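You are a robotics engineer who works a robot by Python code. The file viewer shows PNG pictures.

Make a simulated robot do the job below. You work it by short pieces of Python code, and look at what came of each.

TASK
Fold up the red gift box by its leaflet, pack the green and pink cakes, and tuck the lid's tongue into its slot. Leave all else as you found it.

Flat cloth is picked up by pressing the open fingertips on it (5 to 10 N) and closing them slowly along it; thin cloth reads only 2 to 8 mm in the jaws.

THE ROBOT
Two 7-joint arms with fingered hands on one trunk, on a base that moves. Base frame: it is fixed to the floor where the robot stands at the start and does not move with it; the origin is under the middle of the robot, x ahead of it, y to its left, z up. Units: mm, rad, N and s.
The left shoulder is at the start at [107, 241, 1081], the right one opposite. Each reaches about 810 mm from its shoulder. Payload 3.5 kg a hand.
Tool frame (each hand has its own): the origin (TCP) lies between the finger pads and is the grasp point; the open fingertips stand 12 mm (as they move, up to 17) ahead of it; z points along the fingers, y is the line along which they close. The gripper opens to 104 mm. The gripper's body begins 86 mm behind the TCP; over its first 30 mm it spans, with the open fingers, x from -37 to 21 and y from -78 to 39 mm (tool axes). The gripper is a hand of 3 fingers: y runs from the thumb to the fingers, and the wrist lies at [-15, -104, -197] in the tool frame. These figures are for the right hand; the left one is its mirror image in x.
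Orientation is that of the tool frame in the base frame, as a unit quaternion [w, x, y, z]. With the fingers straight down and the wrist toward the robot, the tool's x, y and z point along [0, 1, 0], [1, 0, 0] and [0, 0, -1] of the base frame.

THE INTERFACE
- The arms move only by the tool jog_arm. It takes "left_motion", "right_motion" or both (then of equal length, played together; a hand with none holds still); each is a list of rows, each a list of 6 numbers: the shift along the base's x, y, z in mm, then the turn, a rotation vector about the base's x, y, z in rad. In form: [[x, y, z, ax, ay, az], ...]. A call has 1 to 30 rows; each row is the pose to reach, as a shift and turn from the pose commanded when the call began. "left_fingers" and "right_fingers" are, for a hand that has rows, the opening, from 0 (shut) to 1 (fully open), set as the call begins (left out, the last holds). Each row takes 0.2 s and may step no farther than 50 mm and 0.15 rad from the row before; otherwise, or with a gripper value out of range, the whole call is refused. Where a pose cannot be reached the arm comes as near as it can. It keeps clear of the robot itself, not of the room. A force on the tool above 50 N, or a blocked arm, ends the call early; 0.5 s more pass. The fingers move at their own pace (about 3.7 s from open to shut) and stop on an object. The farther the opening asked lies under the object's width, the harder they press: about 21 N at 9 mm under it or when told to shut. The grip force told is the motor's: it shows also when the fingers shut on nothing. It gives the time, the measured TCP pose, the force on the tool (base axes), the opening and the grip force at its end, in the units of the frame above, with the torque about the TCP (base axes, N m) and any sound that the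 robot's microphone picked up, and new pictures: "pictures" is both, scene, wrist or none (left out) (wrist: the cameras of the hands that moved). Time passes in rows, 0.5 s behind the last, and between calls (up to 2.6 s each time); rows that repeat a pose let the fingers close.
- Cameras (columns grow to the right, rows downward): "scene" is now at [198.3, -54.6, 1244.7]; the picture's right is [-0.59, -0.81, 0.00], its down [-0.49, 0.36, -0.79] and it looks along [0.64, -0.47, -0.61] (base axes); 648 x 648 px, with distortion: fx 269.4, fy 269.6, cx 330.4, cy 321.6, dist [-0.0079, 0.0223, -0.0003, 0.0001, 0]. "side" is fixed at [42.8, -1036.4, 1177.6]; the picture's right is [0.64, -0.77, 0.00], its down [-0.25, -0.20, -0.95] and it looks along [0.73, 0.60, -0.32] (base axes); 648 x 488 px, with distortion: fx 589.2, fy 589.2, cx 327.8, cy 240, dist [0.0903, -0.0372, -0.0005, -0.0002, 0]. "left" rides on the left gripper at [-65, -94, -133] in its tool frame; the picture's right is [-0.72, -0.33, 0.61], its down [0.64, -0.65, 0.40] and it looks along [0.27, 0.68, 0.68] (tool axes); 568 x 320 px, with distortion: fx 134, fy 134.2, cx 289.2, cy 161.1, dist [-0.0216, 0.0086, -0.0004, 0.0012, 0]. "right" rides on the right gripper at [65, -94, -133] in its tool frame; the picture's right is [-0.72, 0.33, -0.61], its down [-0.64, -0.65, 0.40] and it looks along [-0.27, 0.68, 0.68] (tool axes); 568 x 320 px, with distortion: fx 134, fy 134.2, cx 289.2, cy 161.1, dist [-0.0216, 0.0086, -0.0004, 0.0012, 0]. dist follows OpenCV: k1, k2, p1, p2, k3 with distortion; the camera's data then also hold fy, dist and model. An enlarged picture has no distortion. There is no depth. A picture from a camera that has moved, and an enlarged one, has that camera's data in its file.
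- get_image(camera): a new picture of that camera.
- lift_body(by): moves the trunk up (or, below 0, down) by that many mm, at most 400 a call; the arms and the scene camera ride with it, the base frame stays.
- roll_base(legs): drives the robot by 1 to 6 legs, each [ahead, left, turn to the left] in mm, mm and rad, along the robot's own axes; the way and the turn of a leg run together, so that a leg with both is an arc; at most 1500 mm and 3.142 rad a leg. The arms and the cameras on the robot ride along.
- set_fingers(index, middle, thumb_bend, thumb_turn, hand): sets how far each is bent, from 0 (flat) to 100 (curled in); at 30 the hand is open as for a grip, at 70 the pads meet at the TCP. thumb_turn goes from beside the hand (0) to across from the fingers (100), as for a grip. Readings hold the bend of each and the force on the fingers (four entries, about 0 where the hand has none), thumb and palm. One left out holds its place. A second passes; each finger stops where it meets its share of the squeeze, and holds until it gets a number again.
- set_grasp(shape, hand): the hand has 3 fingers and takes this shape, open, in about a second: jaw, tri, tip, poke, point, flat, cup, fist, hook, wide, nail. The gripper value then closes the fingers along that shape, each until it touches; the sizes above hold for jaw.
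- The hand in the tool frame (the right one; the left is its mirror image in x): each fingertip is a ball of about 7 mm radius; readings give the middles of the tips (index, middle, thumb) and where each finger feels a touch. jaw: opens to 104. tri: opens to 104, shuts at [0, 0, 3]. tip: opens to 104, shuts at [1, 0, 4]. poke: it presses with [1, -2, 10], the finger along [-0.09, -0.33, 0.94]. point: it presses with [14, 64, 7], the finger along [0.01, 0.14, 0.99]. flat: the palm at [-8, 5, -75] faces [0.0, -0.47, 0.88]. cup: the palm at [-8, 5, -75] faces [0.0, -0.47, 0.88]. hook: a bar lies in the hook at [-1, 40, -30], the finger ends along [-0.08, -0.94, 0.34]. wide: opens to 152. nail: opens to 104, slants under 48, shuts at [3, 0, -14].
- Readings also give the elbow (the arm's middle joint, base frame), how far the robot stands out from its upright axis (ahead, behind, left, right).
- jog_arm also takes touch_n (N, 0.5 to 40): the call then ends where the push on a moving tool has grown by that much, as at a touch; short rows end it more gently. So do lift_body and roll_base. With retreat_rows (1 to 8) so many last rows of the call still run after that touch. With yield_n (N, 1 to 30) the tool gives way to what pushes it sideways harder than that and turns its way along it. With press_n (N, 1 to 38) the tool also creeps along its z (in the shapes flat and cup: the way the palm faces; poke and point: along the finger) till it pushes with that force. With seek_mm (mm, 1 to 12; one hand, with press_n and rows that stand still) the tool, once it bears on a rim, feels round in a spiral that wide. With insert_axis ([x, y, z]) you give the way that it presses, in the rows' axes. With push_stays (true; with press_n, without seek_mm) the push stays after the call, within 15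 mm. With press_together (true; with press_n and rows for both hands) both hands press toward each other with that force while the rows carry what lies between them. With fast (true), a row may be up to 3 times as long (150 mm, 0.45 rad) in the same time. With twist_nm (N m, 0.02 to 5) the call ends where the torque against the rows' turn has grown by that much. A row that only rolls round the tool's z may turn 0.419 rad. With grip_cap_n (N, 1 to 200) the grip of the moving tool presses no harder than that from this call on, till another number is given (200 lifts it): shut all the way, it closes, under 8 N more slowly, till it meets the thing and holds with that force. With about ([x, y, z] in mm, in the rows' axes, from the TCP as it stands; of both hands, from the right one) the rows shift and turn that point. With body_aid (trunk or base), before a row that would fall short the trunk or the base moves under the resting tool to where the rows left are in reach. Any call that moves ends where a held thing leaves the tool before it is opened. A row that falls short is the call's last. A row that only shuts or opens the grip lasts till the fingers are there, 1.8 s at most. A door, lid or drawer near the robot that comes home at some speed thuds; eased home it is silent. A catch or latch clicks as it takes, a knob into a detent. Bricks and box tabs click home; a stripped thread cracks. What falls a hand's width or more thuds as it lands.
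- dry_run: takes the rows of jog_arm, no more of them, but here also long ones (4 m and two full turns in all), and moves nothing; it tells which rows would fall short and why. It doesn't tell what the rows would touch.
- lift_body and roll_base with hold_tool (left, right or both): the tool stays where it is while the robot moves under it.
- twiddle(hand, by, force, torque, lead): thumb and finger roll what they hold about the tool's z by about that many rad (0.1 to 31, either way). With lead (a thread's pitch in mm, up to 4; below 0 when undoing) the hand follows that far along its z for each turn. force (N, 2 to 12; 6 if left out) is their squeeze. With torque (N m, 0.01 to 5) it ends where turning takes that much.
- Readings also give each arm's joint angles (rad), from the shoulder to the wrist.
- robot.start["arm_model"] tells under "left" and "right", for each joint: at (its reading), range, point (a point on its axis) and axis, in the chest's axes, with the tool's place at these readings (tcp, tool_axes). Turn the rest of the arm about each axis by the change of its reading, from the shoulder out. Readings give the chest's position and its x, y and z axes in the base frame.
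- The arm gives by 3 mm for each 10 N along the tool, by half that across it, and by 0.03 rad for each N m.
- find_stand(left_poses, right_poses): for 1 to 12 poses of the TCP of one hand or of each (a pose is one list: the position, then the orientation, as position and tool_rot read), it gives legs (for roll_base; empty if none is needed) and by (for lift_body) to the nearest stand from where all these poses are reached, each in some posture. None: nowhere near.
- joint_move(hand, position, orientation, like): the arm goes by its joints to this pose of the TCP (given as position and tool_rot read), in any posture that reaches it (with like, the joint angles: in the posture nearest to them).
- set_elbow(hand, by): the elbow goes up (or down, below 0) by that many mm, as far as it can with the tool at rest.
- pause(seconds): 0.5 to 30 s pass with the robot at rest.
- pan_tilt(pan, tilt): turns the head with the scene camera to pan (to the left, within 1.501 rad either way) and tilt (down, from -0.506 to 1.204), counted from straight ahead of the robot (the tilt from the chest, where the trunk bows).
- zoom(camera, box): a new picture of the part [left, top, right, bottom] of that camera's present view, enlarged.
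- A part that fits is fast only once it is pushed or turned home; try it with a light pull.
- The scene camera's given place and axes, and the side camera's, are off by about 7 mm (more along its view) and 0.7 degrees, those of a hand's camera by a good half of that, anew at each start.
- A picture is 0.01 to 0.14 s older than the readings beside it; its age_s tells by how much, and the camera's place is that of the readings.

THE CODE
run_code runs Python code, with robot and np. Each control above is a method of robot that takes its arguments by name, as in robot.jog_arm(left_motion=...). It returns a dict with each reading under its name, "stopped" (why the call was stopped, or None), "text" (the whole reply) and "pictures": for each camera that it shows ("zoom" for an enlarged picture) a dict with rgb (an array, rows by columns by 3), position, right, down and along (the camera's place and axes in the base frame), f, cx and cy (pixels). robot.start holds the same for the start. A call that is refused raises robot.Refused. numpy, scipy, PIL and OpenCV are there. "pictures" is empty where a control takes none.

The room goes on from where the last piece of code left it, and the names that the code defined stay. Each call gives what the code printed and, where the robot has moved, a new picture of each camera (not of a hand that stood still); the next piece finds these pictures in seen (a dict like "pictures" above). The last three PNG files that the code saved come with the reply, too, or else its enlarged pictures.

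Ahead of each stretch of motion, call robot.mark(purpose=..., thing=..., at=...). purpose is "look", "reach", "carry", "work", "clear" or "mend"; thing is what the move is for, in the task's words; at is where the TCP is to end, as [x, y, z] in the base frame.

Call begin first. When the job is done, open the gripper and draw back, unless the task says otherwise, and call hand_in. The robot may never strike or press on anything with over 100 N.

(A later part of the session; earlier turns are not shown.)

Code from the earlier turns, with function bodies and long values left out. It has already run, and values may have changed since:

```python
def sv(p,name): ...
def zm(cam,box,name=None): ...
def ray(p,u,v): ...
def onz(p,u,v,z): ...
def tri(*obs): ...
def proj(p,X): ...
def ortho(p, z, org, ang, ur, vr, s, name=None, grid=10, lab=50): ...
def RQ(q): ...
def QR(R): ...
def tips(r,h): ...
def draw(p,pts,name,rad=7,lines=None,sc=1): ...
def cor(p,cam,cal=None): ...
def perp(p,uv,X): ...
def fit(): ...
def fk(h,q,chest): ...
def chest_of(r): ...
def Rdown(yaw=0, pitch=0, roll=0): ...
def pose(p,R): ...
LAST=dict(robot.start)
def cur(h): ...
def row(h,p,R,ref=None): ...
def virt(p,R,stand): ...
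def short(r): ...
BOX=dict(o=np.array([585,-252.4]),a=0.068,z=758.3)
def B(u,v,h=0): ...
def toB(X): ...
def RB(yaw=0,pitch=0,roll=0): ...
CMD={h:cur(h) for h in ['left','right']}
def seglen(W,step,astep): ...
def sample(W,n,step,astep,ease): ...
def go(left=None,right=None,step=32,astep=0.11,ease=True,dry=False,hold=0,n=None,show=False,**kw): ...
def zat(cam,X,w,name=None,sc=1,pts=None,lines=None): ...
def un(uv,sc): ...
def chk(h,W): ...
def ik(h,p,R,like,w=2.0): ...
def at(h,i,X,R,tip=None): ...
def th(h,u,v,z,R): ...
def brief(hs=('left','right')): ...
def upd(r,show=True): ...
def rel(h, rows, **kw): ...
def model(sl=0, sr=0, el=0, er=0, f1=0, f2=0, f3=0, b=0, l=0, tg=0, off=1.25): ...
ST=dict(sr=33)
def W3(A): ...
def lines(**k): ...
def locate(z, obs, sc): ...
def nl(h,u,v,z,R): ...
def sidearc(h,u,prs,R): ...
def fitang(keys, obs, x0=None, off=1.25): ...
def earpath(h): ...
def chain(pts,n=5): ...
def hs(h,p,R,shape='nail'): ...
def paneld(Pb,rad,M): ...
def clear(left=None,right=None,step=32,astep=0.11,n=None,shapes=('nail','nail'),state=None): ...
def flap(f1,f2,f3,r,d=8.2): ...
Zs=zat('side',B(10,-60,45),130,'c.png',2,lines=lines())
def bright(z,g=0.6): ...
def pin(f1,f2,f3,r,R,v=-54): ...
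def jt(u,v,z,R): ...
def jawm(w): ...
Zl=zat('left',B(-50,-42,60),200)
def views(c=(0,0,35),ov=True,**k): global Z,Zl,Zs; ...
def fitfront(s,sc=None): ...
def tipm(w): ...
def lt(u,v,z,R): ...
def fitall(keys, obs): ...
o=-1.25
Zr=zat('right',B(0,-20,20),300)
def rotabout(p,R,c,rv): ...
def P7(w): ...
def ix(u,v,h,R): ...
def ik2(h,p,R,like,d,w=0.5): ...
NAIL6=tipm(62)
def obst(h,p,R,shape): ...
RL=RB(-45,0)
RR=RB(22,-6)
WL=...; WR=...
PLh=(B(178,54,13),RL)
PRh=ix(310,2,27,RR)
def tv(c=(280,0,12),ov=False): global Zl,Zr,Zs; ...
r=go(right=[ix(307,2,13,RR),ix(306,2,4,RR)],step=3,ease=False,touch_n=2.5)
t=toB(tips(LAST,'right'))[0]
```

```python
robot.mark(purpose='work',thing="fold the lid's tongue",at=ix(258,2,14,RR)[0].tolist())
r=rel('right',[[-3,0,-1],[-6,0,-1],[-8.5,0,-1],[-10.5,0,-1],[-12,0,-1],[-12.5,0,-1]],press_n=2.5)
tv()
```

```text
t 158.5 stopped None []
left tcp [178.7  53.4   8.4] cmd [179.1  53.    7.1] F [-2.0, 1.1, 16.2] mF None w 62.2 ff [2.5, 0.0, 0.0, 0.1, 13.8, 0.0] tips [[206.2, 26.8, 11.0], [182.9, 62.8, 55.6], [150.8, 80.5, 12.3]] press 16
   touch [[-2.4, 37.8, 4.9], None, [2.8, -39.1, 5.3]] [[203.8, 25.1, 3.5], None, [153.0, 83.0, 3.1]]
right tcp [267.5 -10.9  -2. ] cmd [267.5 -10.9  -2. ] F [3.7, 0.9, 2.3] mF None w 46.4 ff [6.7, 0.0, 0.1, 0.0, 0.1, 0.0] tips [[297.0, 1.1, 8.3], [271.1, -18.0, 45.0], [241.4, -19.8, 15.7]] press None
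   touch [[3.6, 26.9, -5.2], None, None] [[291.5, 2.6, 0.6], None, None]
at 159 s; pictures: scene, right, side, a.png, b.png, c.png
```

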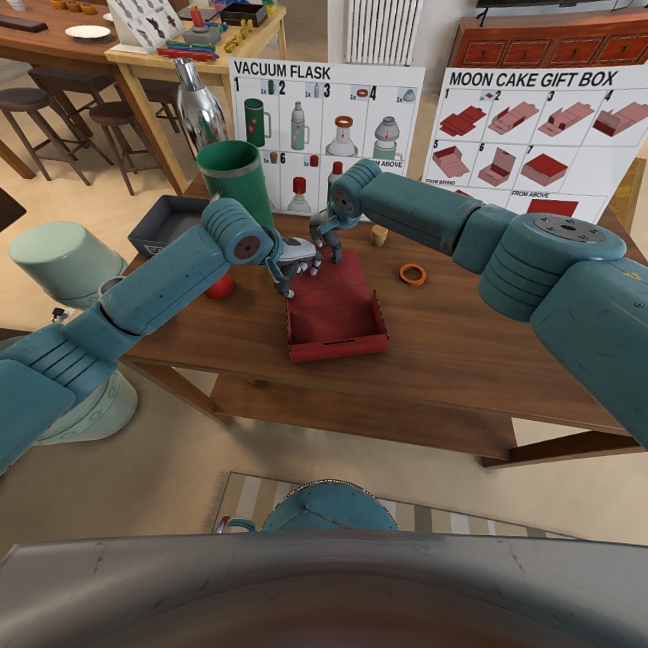

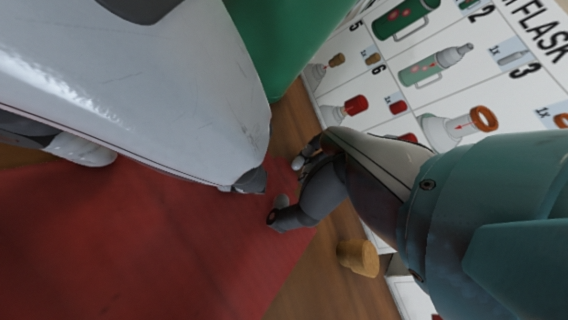

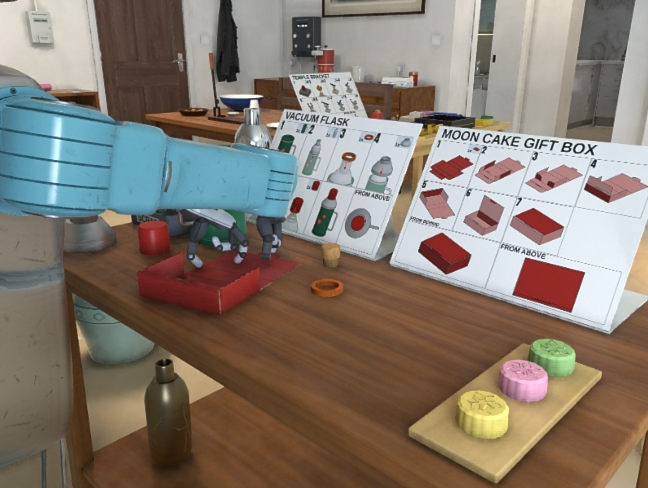

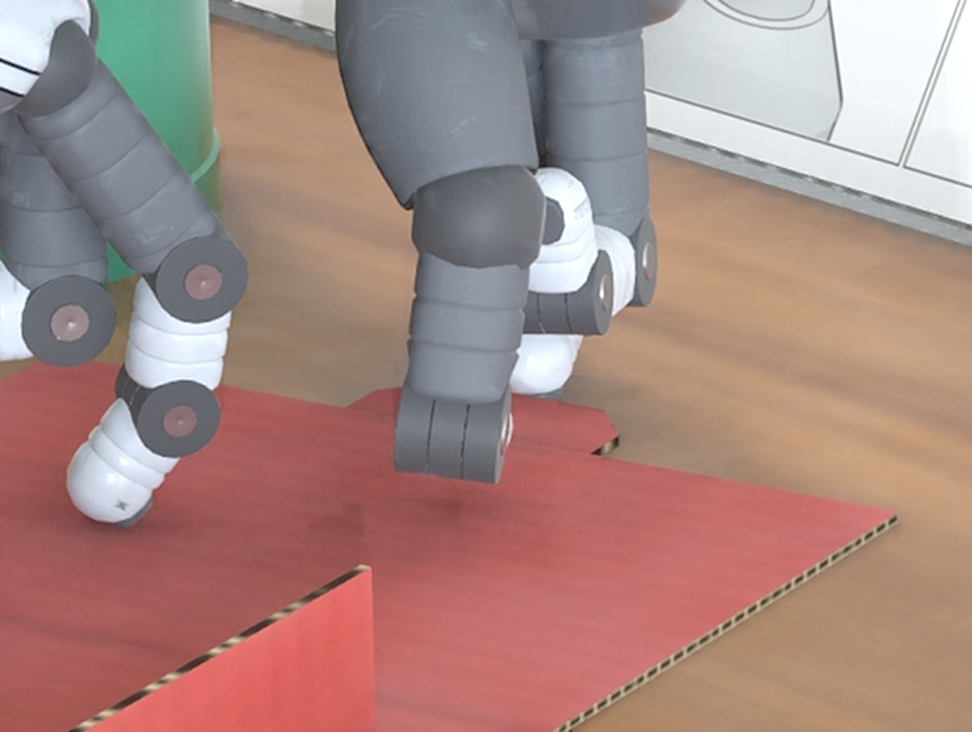

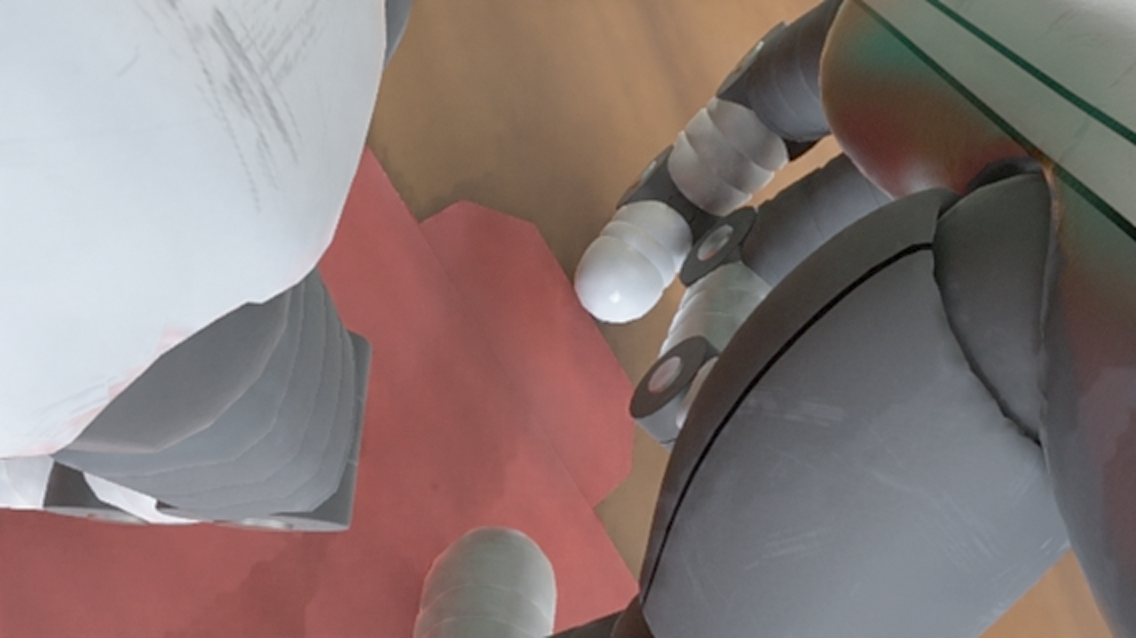

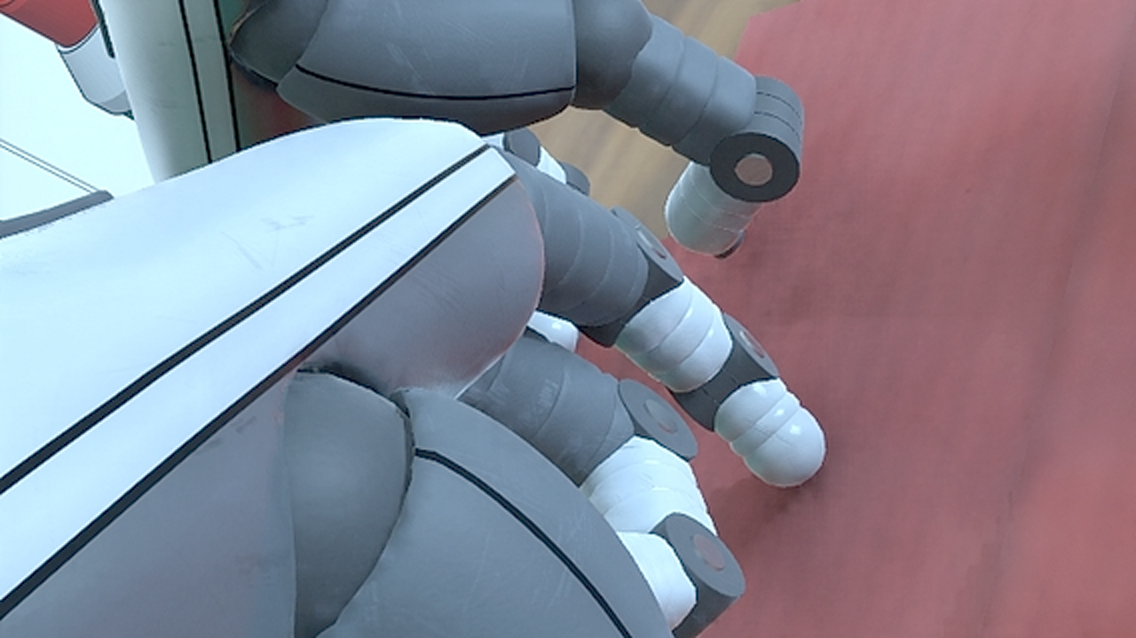

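```python
def arcrow(a,rad): return np.array([rad*np.cos(np.radians(a))-17.3,0,rad*np.sin(np.radians(a))])
rows=[arcrow(a,16.2) for a in (4,12,22,33,44,55,65,72)]
r=rel('right',rows); A0=rows[-1]
tv()
```

```text
t 160.6 stopped None []
left tcp [180.2  54.    7.9] cmd [179.1  53.    7.1] F [-1.8, 0.5, 16.7] mF None w 62.5 ff [2.7, 0.0, 0.1, 0.0, 13.8, 0.0] tips [[208.0, 26.1, 10.5], [184.5, 63.3, 55.1], [152.3, 81.2, 11.9]] press 16
   touch [[-3.2, 40.0, 5.9], None, [3.7, -39.0, 5.6]] [[206.2, 23.5, 1.9], None, [155.2, 84.2, 2.4]]
right tcp [255.4  -9.7  11.3] cmd [255.2 -10.9  13.4] F [1.5, 0.3, 2.2] mF None w 40.9 ff [1.2, 0.0, 0.0, 0.0, 0.0, 0.0] tips [[281.5, 1.1, 22.3], [259.3, -16.8, 58.3], [229.4, -18.6, 29.1]] press None
   touch [[2.4, 22.3, -9.6], None, None] [[276.0, 1.1, 18.6], None, None]
at 161 s; pictures: scene, right, side, a.png, b.png, c.png
```

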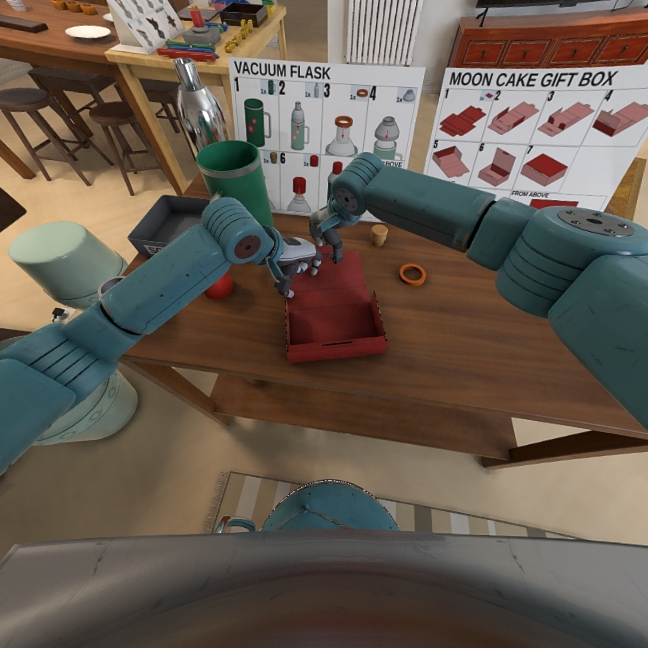

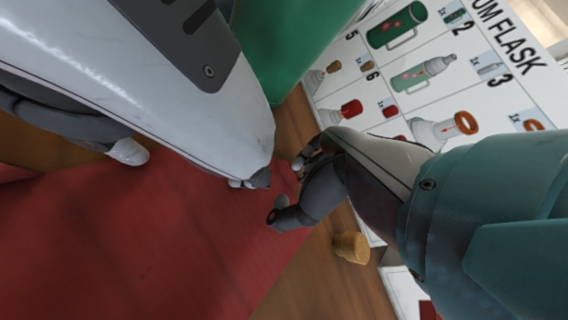

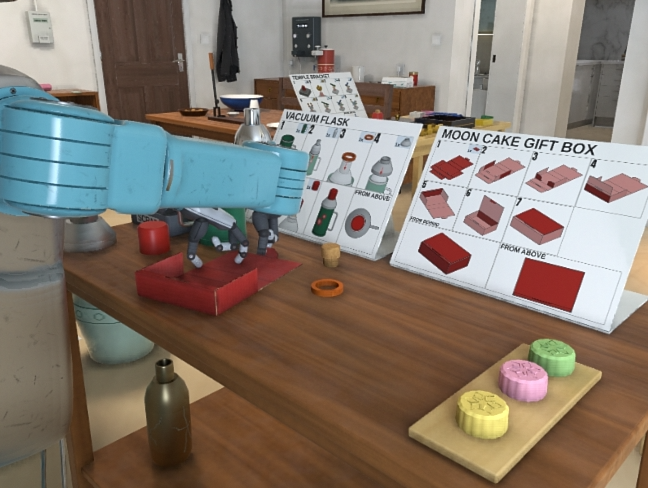

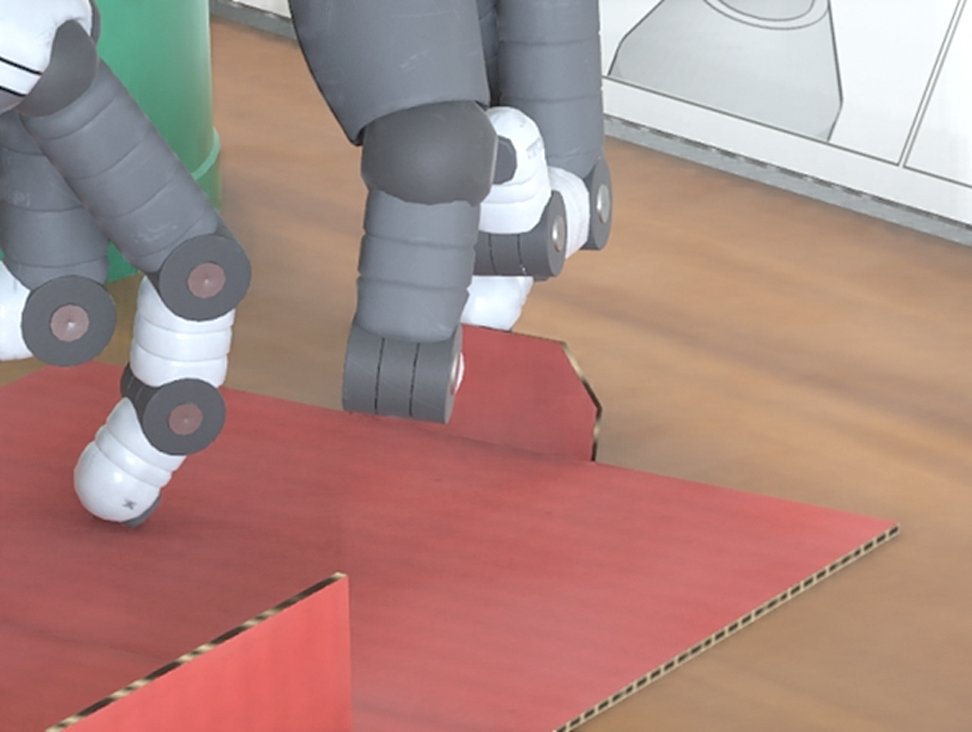

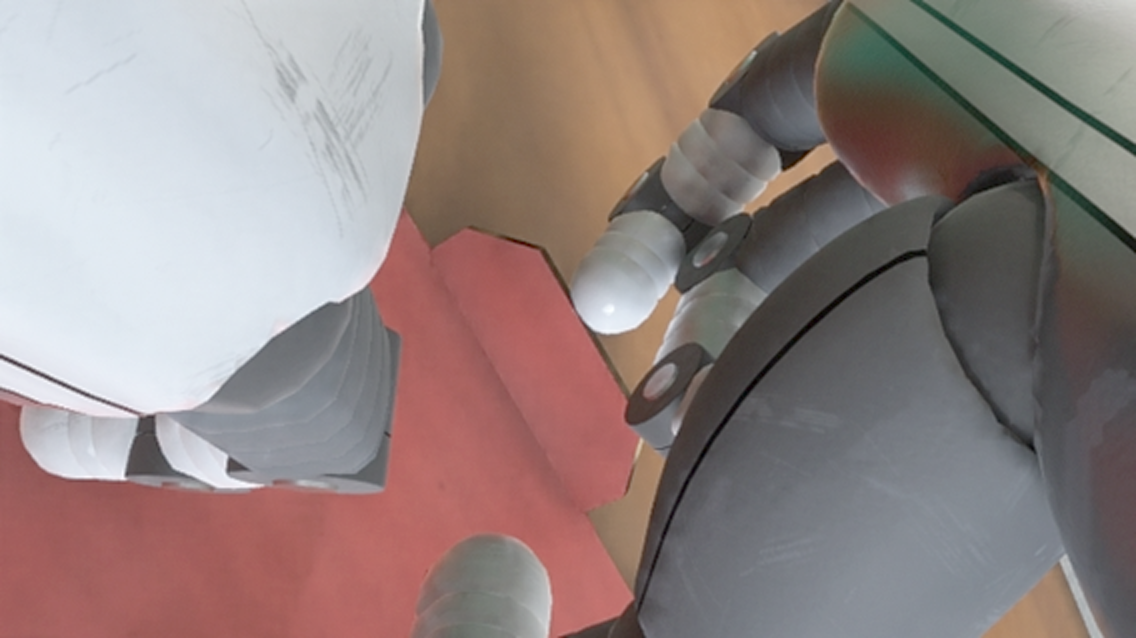

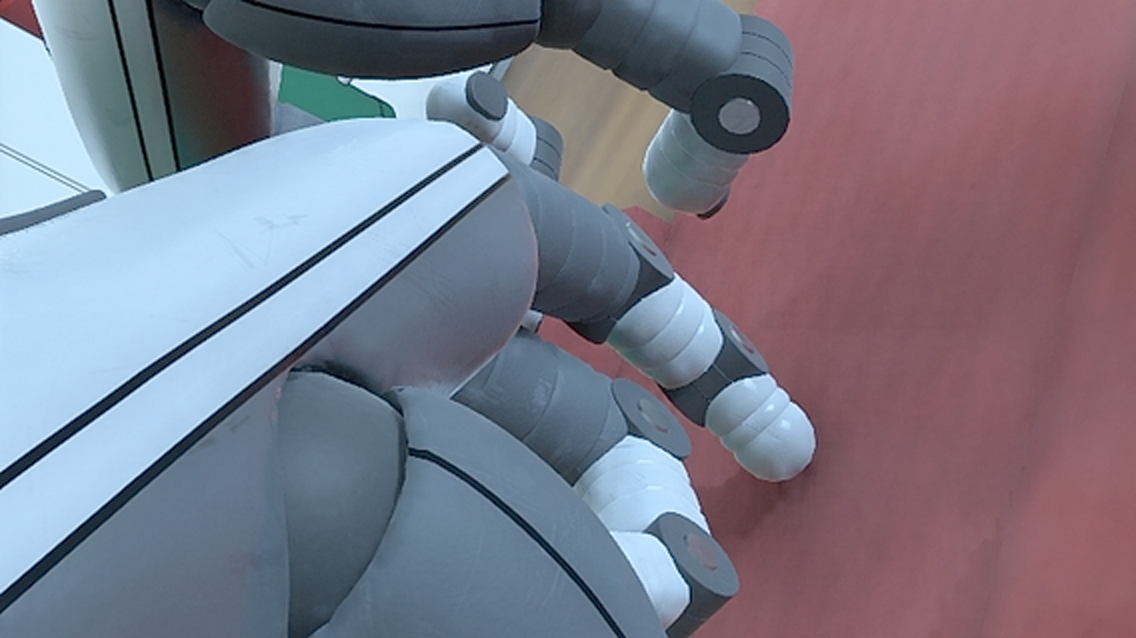

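```python
b0=np.array([281.3,21.5])
def ballp(a,s,d=8.25,c=(271,1.25)): a=np.radians(a); return np.array(c)+s*np.array([np.cos(a),np.sin(a)])+d*np.array([np.sin(a),-np.cos(a)])
P=[ballp(a,s) for a,s in ((93,19),(108,17),(122,15.5),(136,14.3),(149,13.7),(160,13.5),(169,13.5),(176,13.5))]
rows=[[p[0]-b0[0],0,p[1]-b0[1]] for p in P]; print(np.round(P,1).tolist())
r=rel('right',rows+[rows[-1]]*1,touch_n=9)
tv(c=(268,0,10))
```

```text
[[278.2, 20.7], [273.6, 20.0], [269.8, 18.8], [266.4, 17.1], [263.5, 15.4], [261.1, 13.6], [259.3, 11.9], [258.1, 10.4]]
t 163.4 stopped None []
left tcp [179.3  53.5   7.8] cmd [179.1  53.    7.1] F [-0.1, 0.3, 16.1] mF None w 62.1 ff [2.2, 0.0, 0.1, 0.0, 13.4, 0.0] tips [[206.0, 26.5, 10.9], [183.4, 62.8, 55.0], [151.5, 81.6, 13.2]] press 16
   touch [[-2.5, 38.0, 5.0], None, [3.2, -39.7, 5.2]] [[204.4, 24.9, 2.8], None, [153.5, 83.9, 2.6]]
right tcp [229.8  -9.1   0.8] cmd [232.  -10.9   2.3] F [1.3, -0.9, 1.8] mF None w 41.9 ff [1.7, 0.1, 0.0, 0.1, 0.0, 0.0] tips [[255.9, 1.6, 11.8], [233.7, -16.2, 47.8], [203.8, -18.1, 18.6]] press None
   touch [[5.6, 24.0, -6.6], None, None] [[250.5, 5.2, 4.9], None, None]
at 163 s; pictures: scene, right, side, a.png, b.png, c.png
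```

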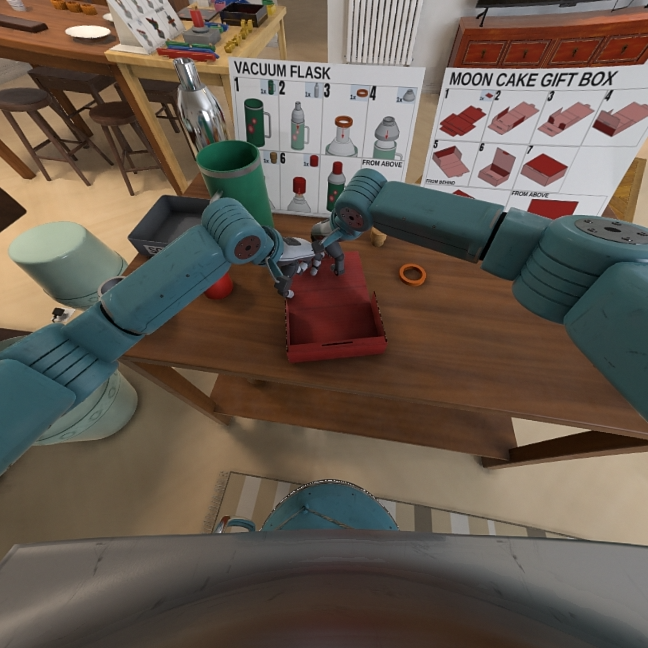

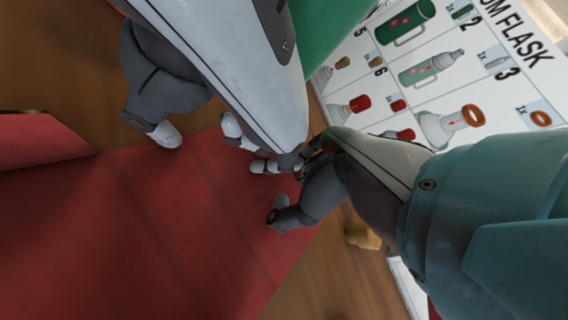

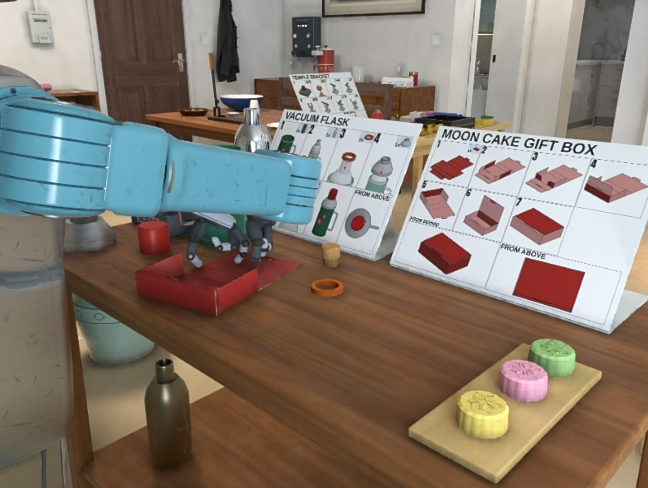

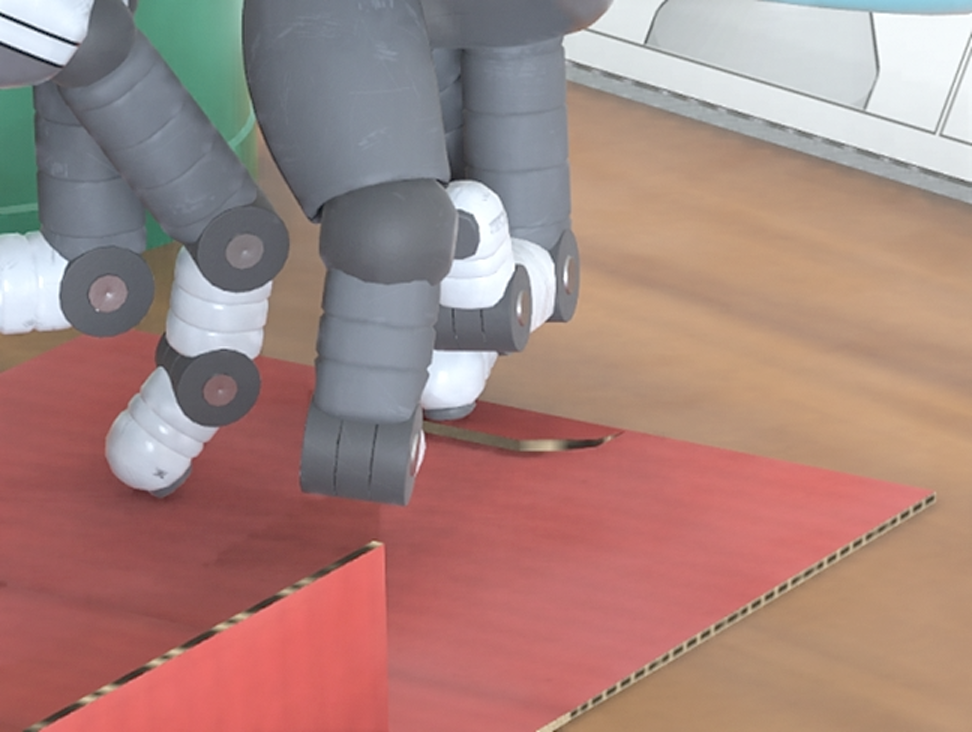

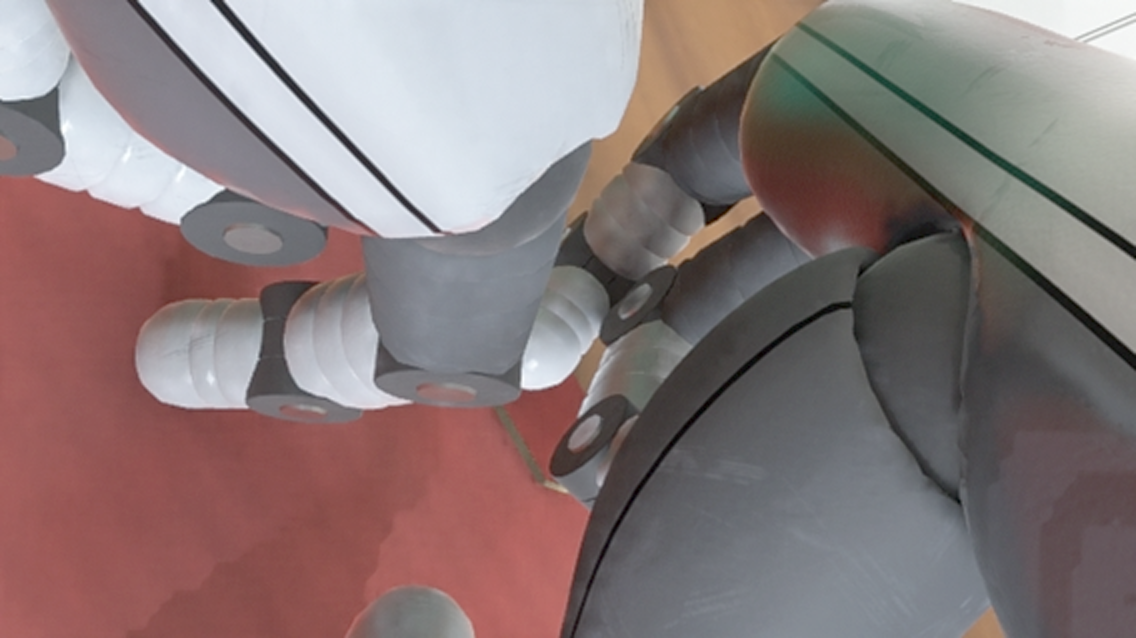

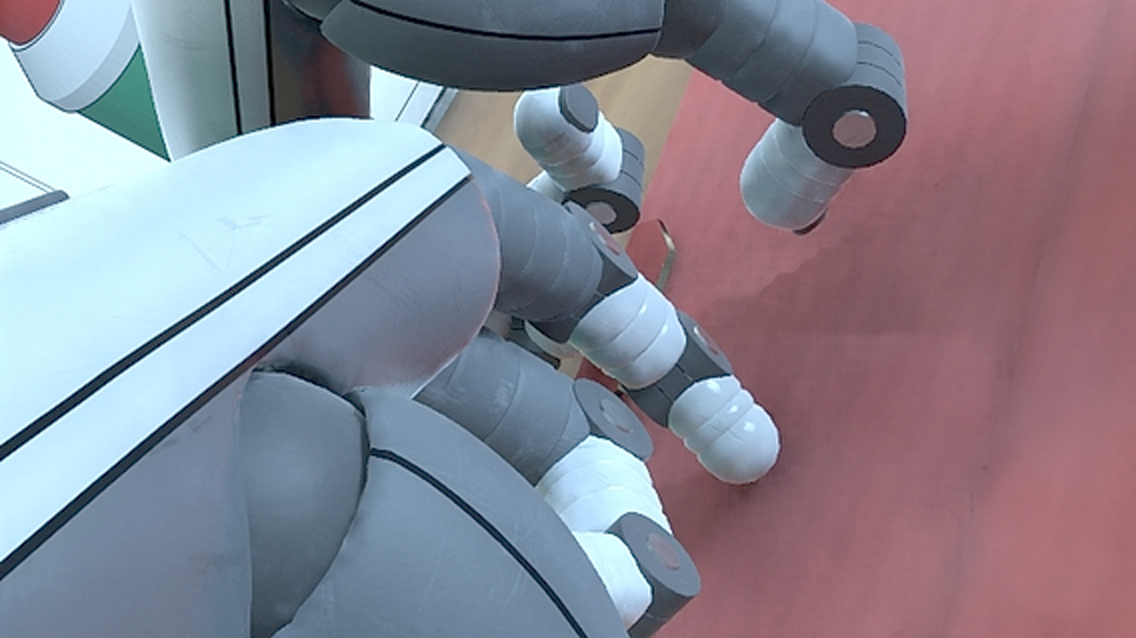

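```python
Zs=zat('side',B(130,0,20),190); Z=zat('scene',B(60,0,20),150)
draw(bright(Zs,.7),None,'a.png',sc=2); draw(bright(Z,.7),None,'b.png',sc=1.5)
CMD['right']=(cur('right')[0]-[0,0,1],RR)
CMD['left']=(cur('left')[0]-[0,0,8],RL)
WL=[(B(176,58,30),RL),(B(160,72,66),RB(-52,4)),(B(100,88,82),RB(-75,14)),(B(45,90,88),RB(-90,20))]
WR=[ix(262,2,19,RR),ix(274,2,24,RR),ix(288,3,21,RB(19,-4)),(B(271,-2,1),RB(14,0))]
clear(WL,WR,shapes=(NAIL6,'nail'),n=12,state=dict(tg=173))
go(WL,WR,dry=True,n=12)
```

```text
0 hands 20  | left [178.  56.  14.] [('lid', 0), ('back', 0)]  | right [232.  -9.   3.] [('tongue', 2), ('lid', 4)]
 1 hands 17  | left [175.  59.  32.] [('lid', 18), ('back', 18)]  | right [234.  -9.   7.] [('tongue', 7), ('lid', 8)]
 2 hands 10  | left [166.  66.  52.] [('sideL', 21), ('back', 37)]  | right [240.  -9.  10.] [('tongue', 10), ('lid', 11)]
 3 hands 1  | left [155.  73.  67.] [('sideL', 22), ('back', 53)]  | right [246.  -9.  12.] [('tongue', 13), ('lid', 13)]
 4 hands 1  | left [142.  77.  71.] [('sideL', 22), ('back', 57)]  | right [252.  -8.  11.] [('lid', 13), ('tongue', 13)]
 5 hands 4  | left [128.  81.  75.] [('sideL', 26), ('floor', 60)]  | right [258.  -7.  10.] [('tongue', 15), ('lid', 15)]
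 6 hands 13  | left [114.  84.  78.] [('sideL', 32), ('floor', 64)]  | right [262.  -6.   8.] [('lid', 14), ('tongue', 16)]
 7 hands 24  | left [100.  88.  82.] [('sideL', 36), ('floor', 68)]  | right [264.  -5.   6.] [('lid', 11), ('tongue', 15)]
 8 hands 39  | left [82. 89. 84.] [('sideL', 38), ('floor', 69)]  | right [266.  -4.   4.] [('lid', 9), ('tongue', 12)]
 9 hands 53  | left [67. 89. 86.] [('sideL', 38), ('inner', 61)]  | right [268.  -3.   3.] [('lid', 8), ('tongue', 10)]
10 hands 65  | left [54. 90. 87.] [('sideL', 39), ('inner', 54)]  | right [270.  -3.   2.] [('lid', 6), ('tongue', 8)]
11 hands 74  | left [45. 90. 88.] [('sideL', 39), ('inner', 50)]  | right [271.  -2.   1.] [('lid', 5), ('tongue', 6)]
12 rows every row is in reach
at 163 s; pictures: scene, side, a.png, b.png
```

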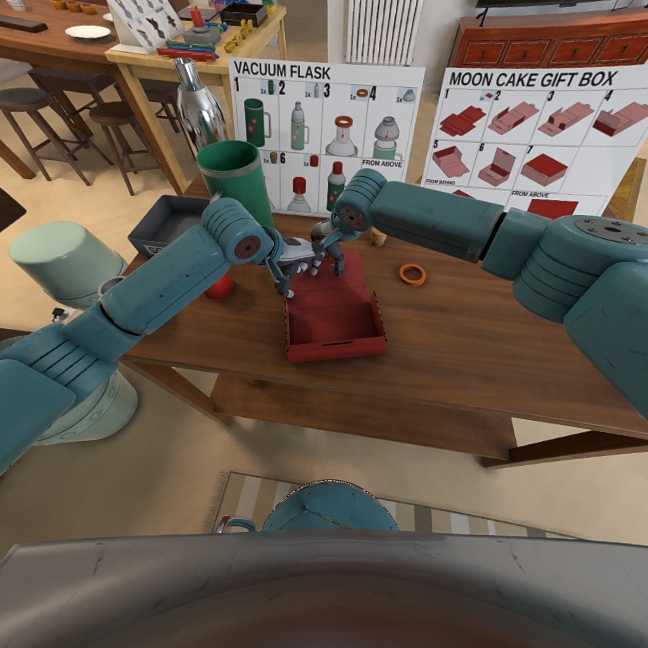

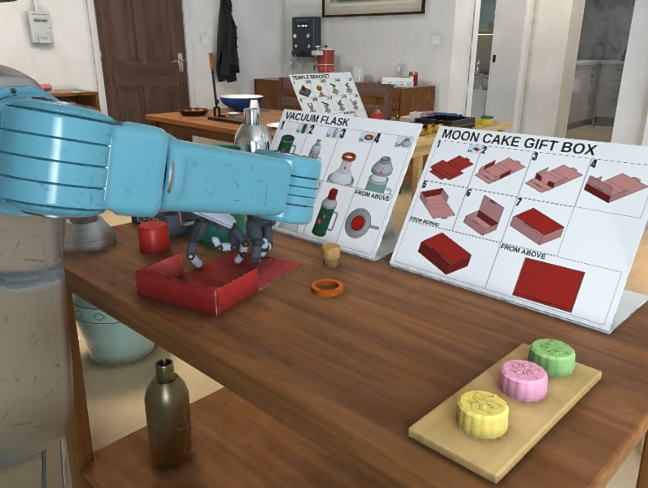

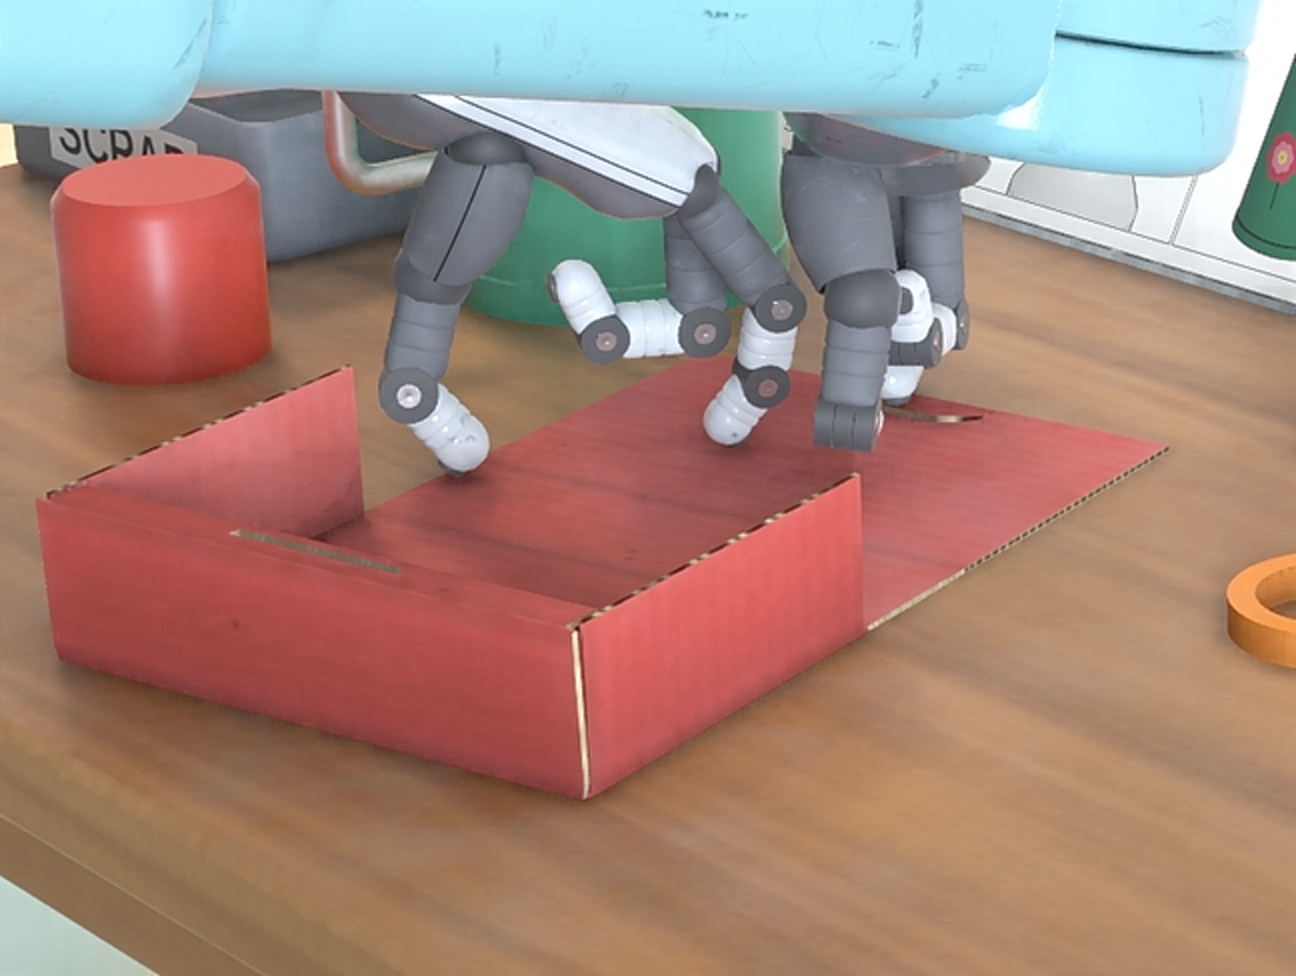

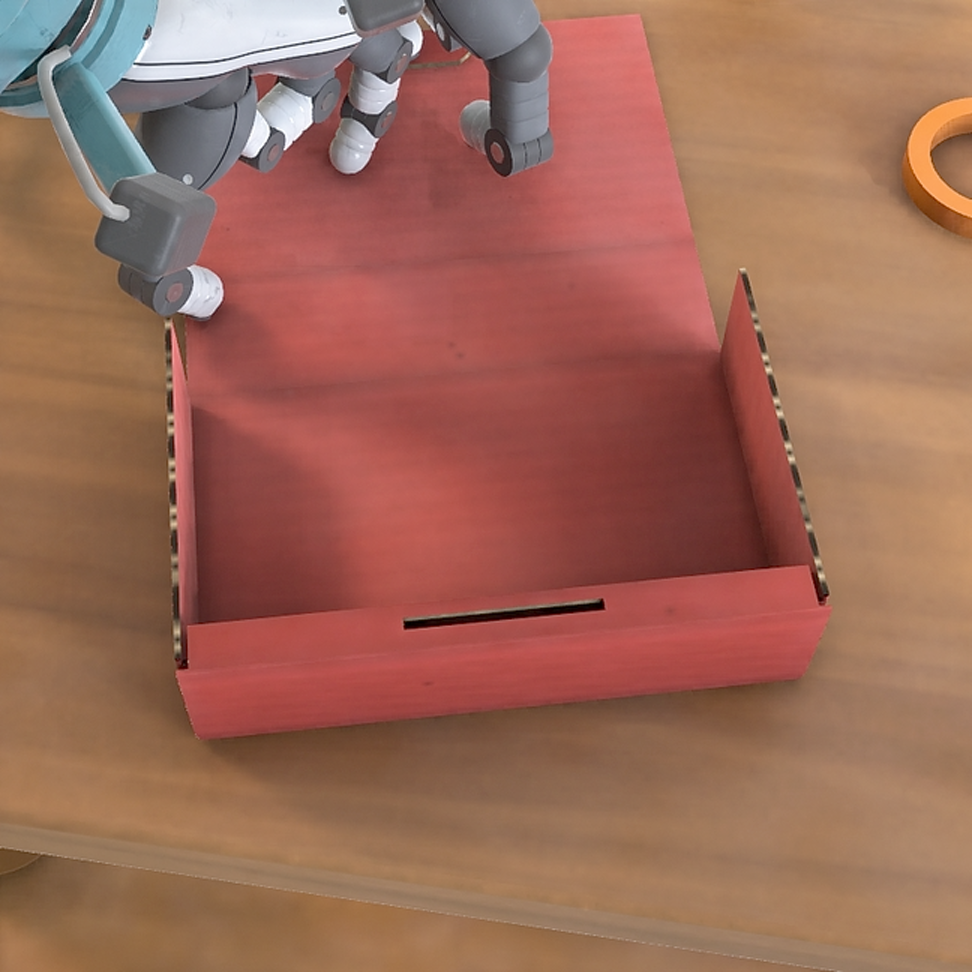

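```python
fitall(['f1','sr','sl'],[(Zs,2,'sideR',2,(860,474),o),(Zs,2,'sideR',0,(592,796),o),(Zs,2,'front',2,(570,630),o),(Zs,2,'front',1,(36,499),o),(Zs,2,'front',0,(56,658),o),(Zs,2,'lid',2,(1169,448),1.25),(Zs,2,'sideL',2,(354,367),1.25),
 (Z,1.5,'front',1,(176,671),o),(Z,1.5,'front',0,(197,738),o),(Z,1.5,'front',2,(832,606),o),(Z,1.5,'front',3,(804,678),o),(Z,1.5,'sideR',2,(743,268),0),(Z,1.5,'lid',2,(640,14),1.25),(Z,1.5,'sideL',2,(168,318),0)])
WL=[(B(178,62,24),RL),(B(166,90,58),RB(-48,2)),(B(110,98,78),RB(-70,12)),(B(45,90,88),RB(-90,20))]
WR=[ix(262,2,19,RR),ix(274,2,24,RR),ix(288,4,21,RB(20,-4)),(B(271.5,0,1),RB(14,0))]
clear(WL,WR,shapes=(NAIL6,'nail'),n=12,state=dict(tg=173)); print([obst('left',*w,NAIL6) for w in sample([CMD['left']]+WL,12,32,.11,True)])
```

```text
{'o': array([ 585. , -253.1]), 'a': np.float64(0.18564395466883493), 'z': 760.0} {'sr': 90.8, 'sl': 90.9, 'el': 95, 'er': 95, 'f1': 87.9, 'f2': 92, 'f3': 89} [0.9 1.1 1.1 1.  0.6 1.2 0.8 0.8 0.7 0.6 0.7 0.9 0.3 0.6]
 0 hands 24  | left [178.  59.  14.] [('lid', 0), ('back', 1)]  | right [233.  -8.   3.] [('tongue', 3), ('lid', 4)]
 1 hands 28  | left [175.  68.  31.] [('lid', 18), ('back', 19)]  | right [235. -10.   8.] [('tongue', 7), ('lid', 9)]
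 2 hands 27  | left [169.  83.  50.] [('sideL', 29), ('lid', 37)]  | right [241. -10.  10.] [('tongue', 11), ('lid', 11)]
 3 hands 22  | left [158.  91.  61.] [('sideL', 32), ('lid', 49)]  | right [248. -10.  13.] [('tongue', 14), ('lid', 14)]
 4 hands 19  | left [144.  93.  66.] [('sideL', 33), ('lid', 56)]  | right [253.  -8.  11.] [('lid', 14), ('tongue', 14)]
 5 hands 17  | left [129.  95.  71.] [('sideL', 36), ('back', 63)]  | right [259.  -7.   9.] [('tongue', 15), ('lid', 15)]
 6 hands 19  | left [115.  97.  76.] [('sideL', 36), ('floor', 69)]  | right [262.  -5.   8.] [('lid', 13), ('tongue', 16)]
 7 hands 29  | left [98. 96. 80.] [('sideL', 39), ('floor', 71)]  | right [265.  -4.   6.] [('lid', 11), ('tongue', 14)]
 8 hands 43  | left [81. 94. 83.] [('sideL', 40), ('floor', 71)]  | right [267.  -3.   4.] [('lid', 9), ('tongue', 12)]
 9 hands 55  | left [66. 93. 85.] [('sideL', 39), ('inner', 63)]  | right [269.  -2.   3.] [('lid', 7), ('tongue', 9)]
10 hands 65  | left [54. 91. 87.] [('sideL', 39), ('top', 55)]  | right [270.  -1.   2.] [('lid', 6), ('tongue', 8)]
11 hands 74  | left [45. 90. 88.] [('sideL', 38), ('inner', 50)]  | right [272.  -0.   1.] [('lid', 5), ('tongue', 6)]
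[79, 77, 76, 82, 90, 98, 103, 113, 123, 129, 134, 138]
at 163 s; pictures: none, as the robot has not moved
```

```python
robot.mark(purpose='reach',thing="tray's left wall and the lid's tongue",at=WL[-1][0].tolist())
r=go(WL,WR,n=12)
tv(c=(271,0,10))
```

```text
t 166.3 stopped: None ["left joints allow a turn about the tool's z of: [2.967, -1.745]", "right joints allow a turn about the tool's z of: [0.873, -0.698]"]
left tcp [44.4 91.2 88.6] cmd [45. 90. 88.] F [0.1, 0.7, -0.2] mF None w 62.5 ff [0.0, 0.0, 0.1, 0.0, 0.0, 0.1] tips [[44.4, 56.6, 104.5], [54.1, 110.8, 131.7], [44.2, 129.7, 79.2]] press None
right tcp [273.2  -2.1   0.5] cmd [271.5  -0.    1. ] F [-0.6, -0.5, 0.7] mF None w 41.9 ff [0.0, 0.0, 0.0, 0.0, 0.0, 0.0] tips [[299.8, 5.1, 13.2], [271.8, -11.1, 47.3], [244.7, -8.0, 15.6]] press None
at 166 s; pictures: scene, right, left, side, a.png, b.png, c.png
```

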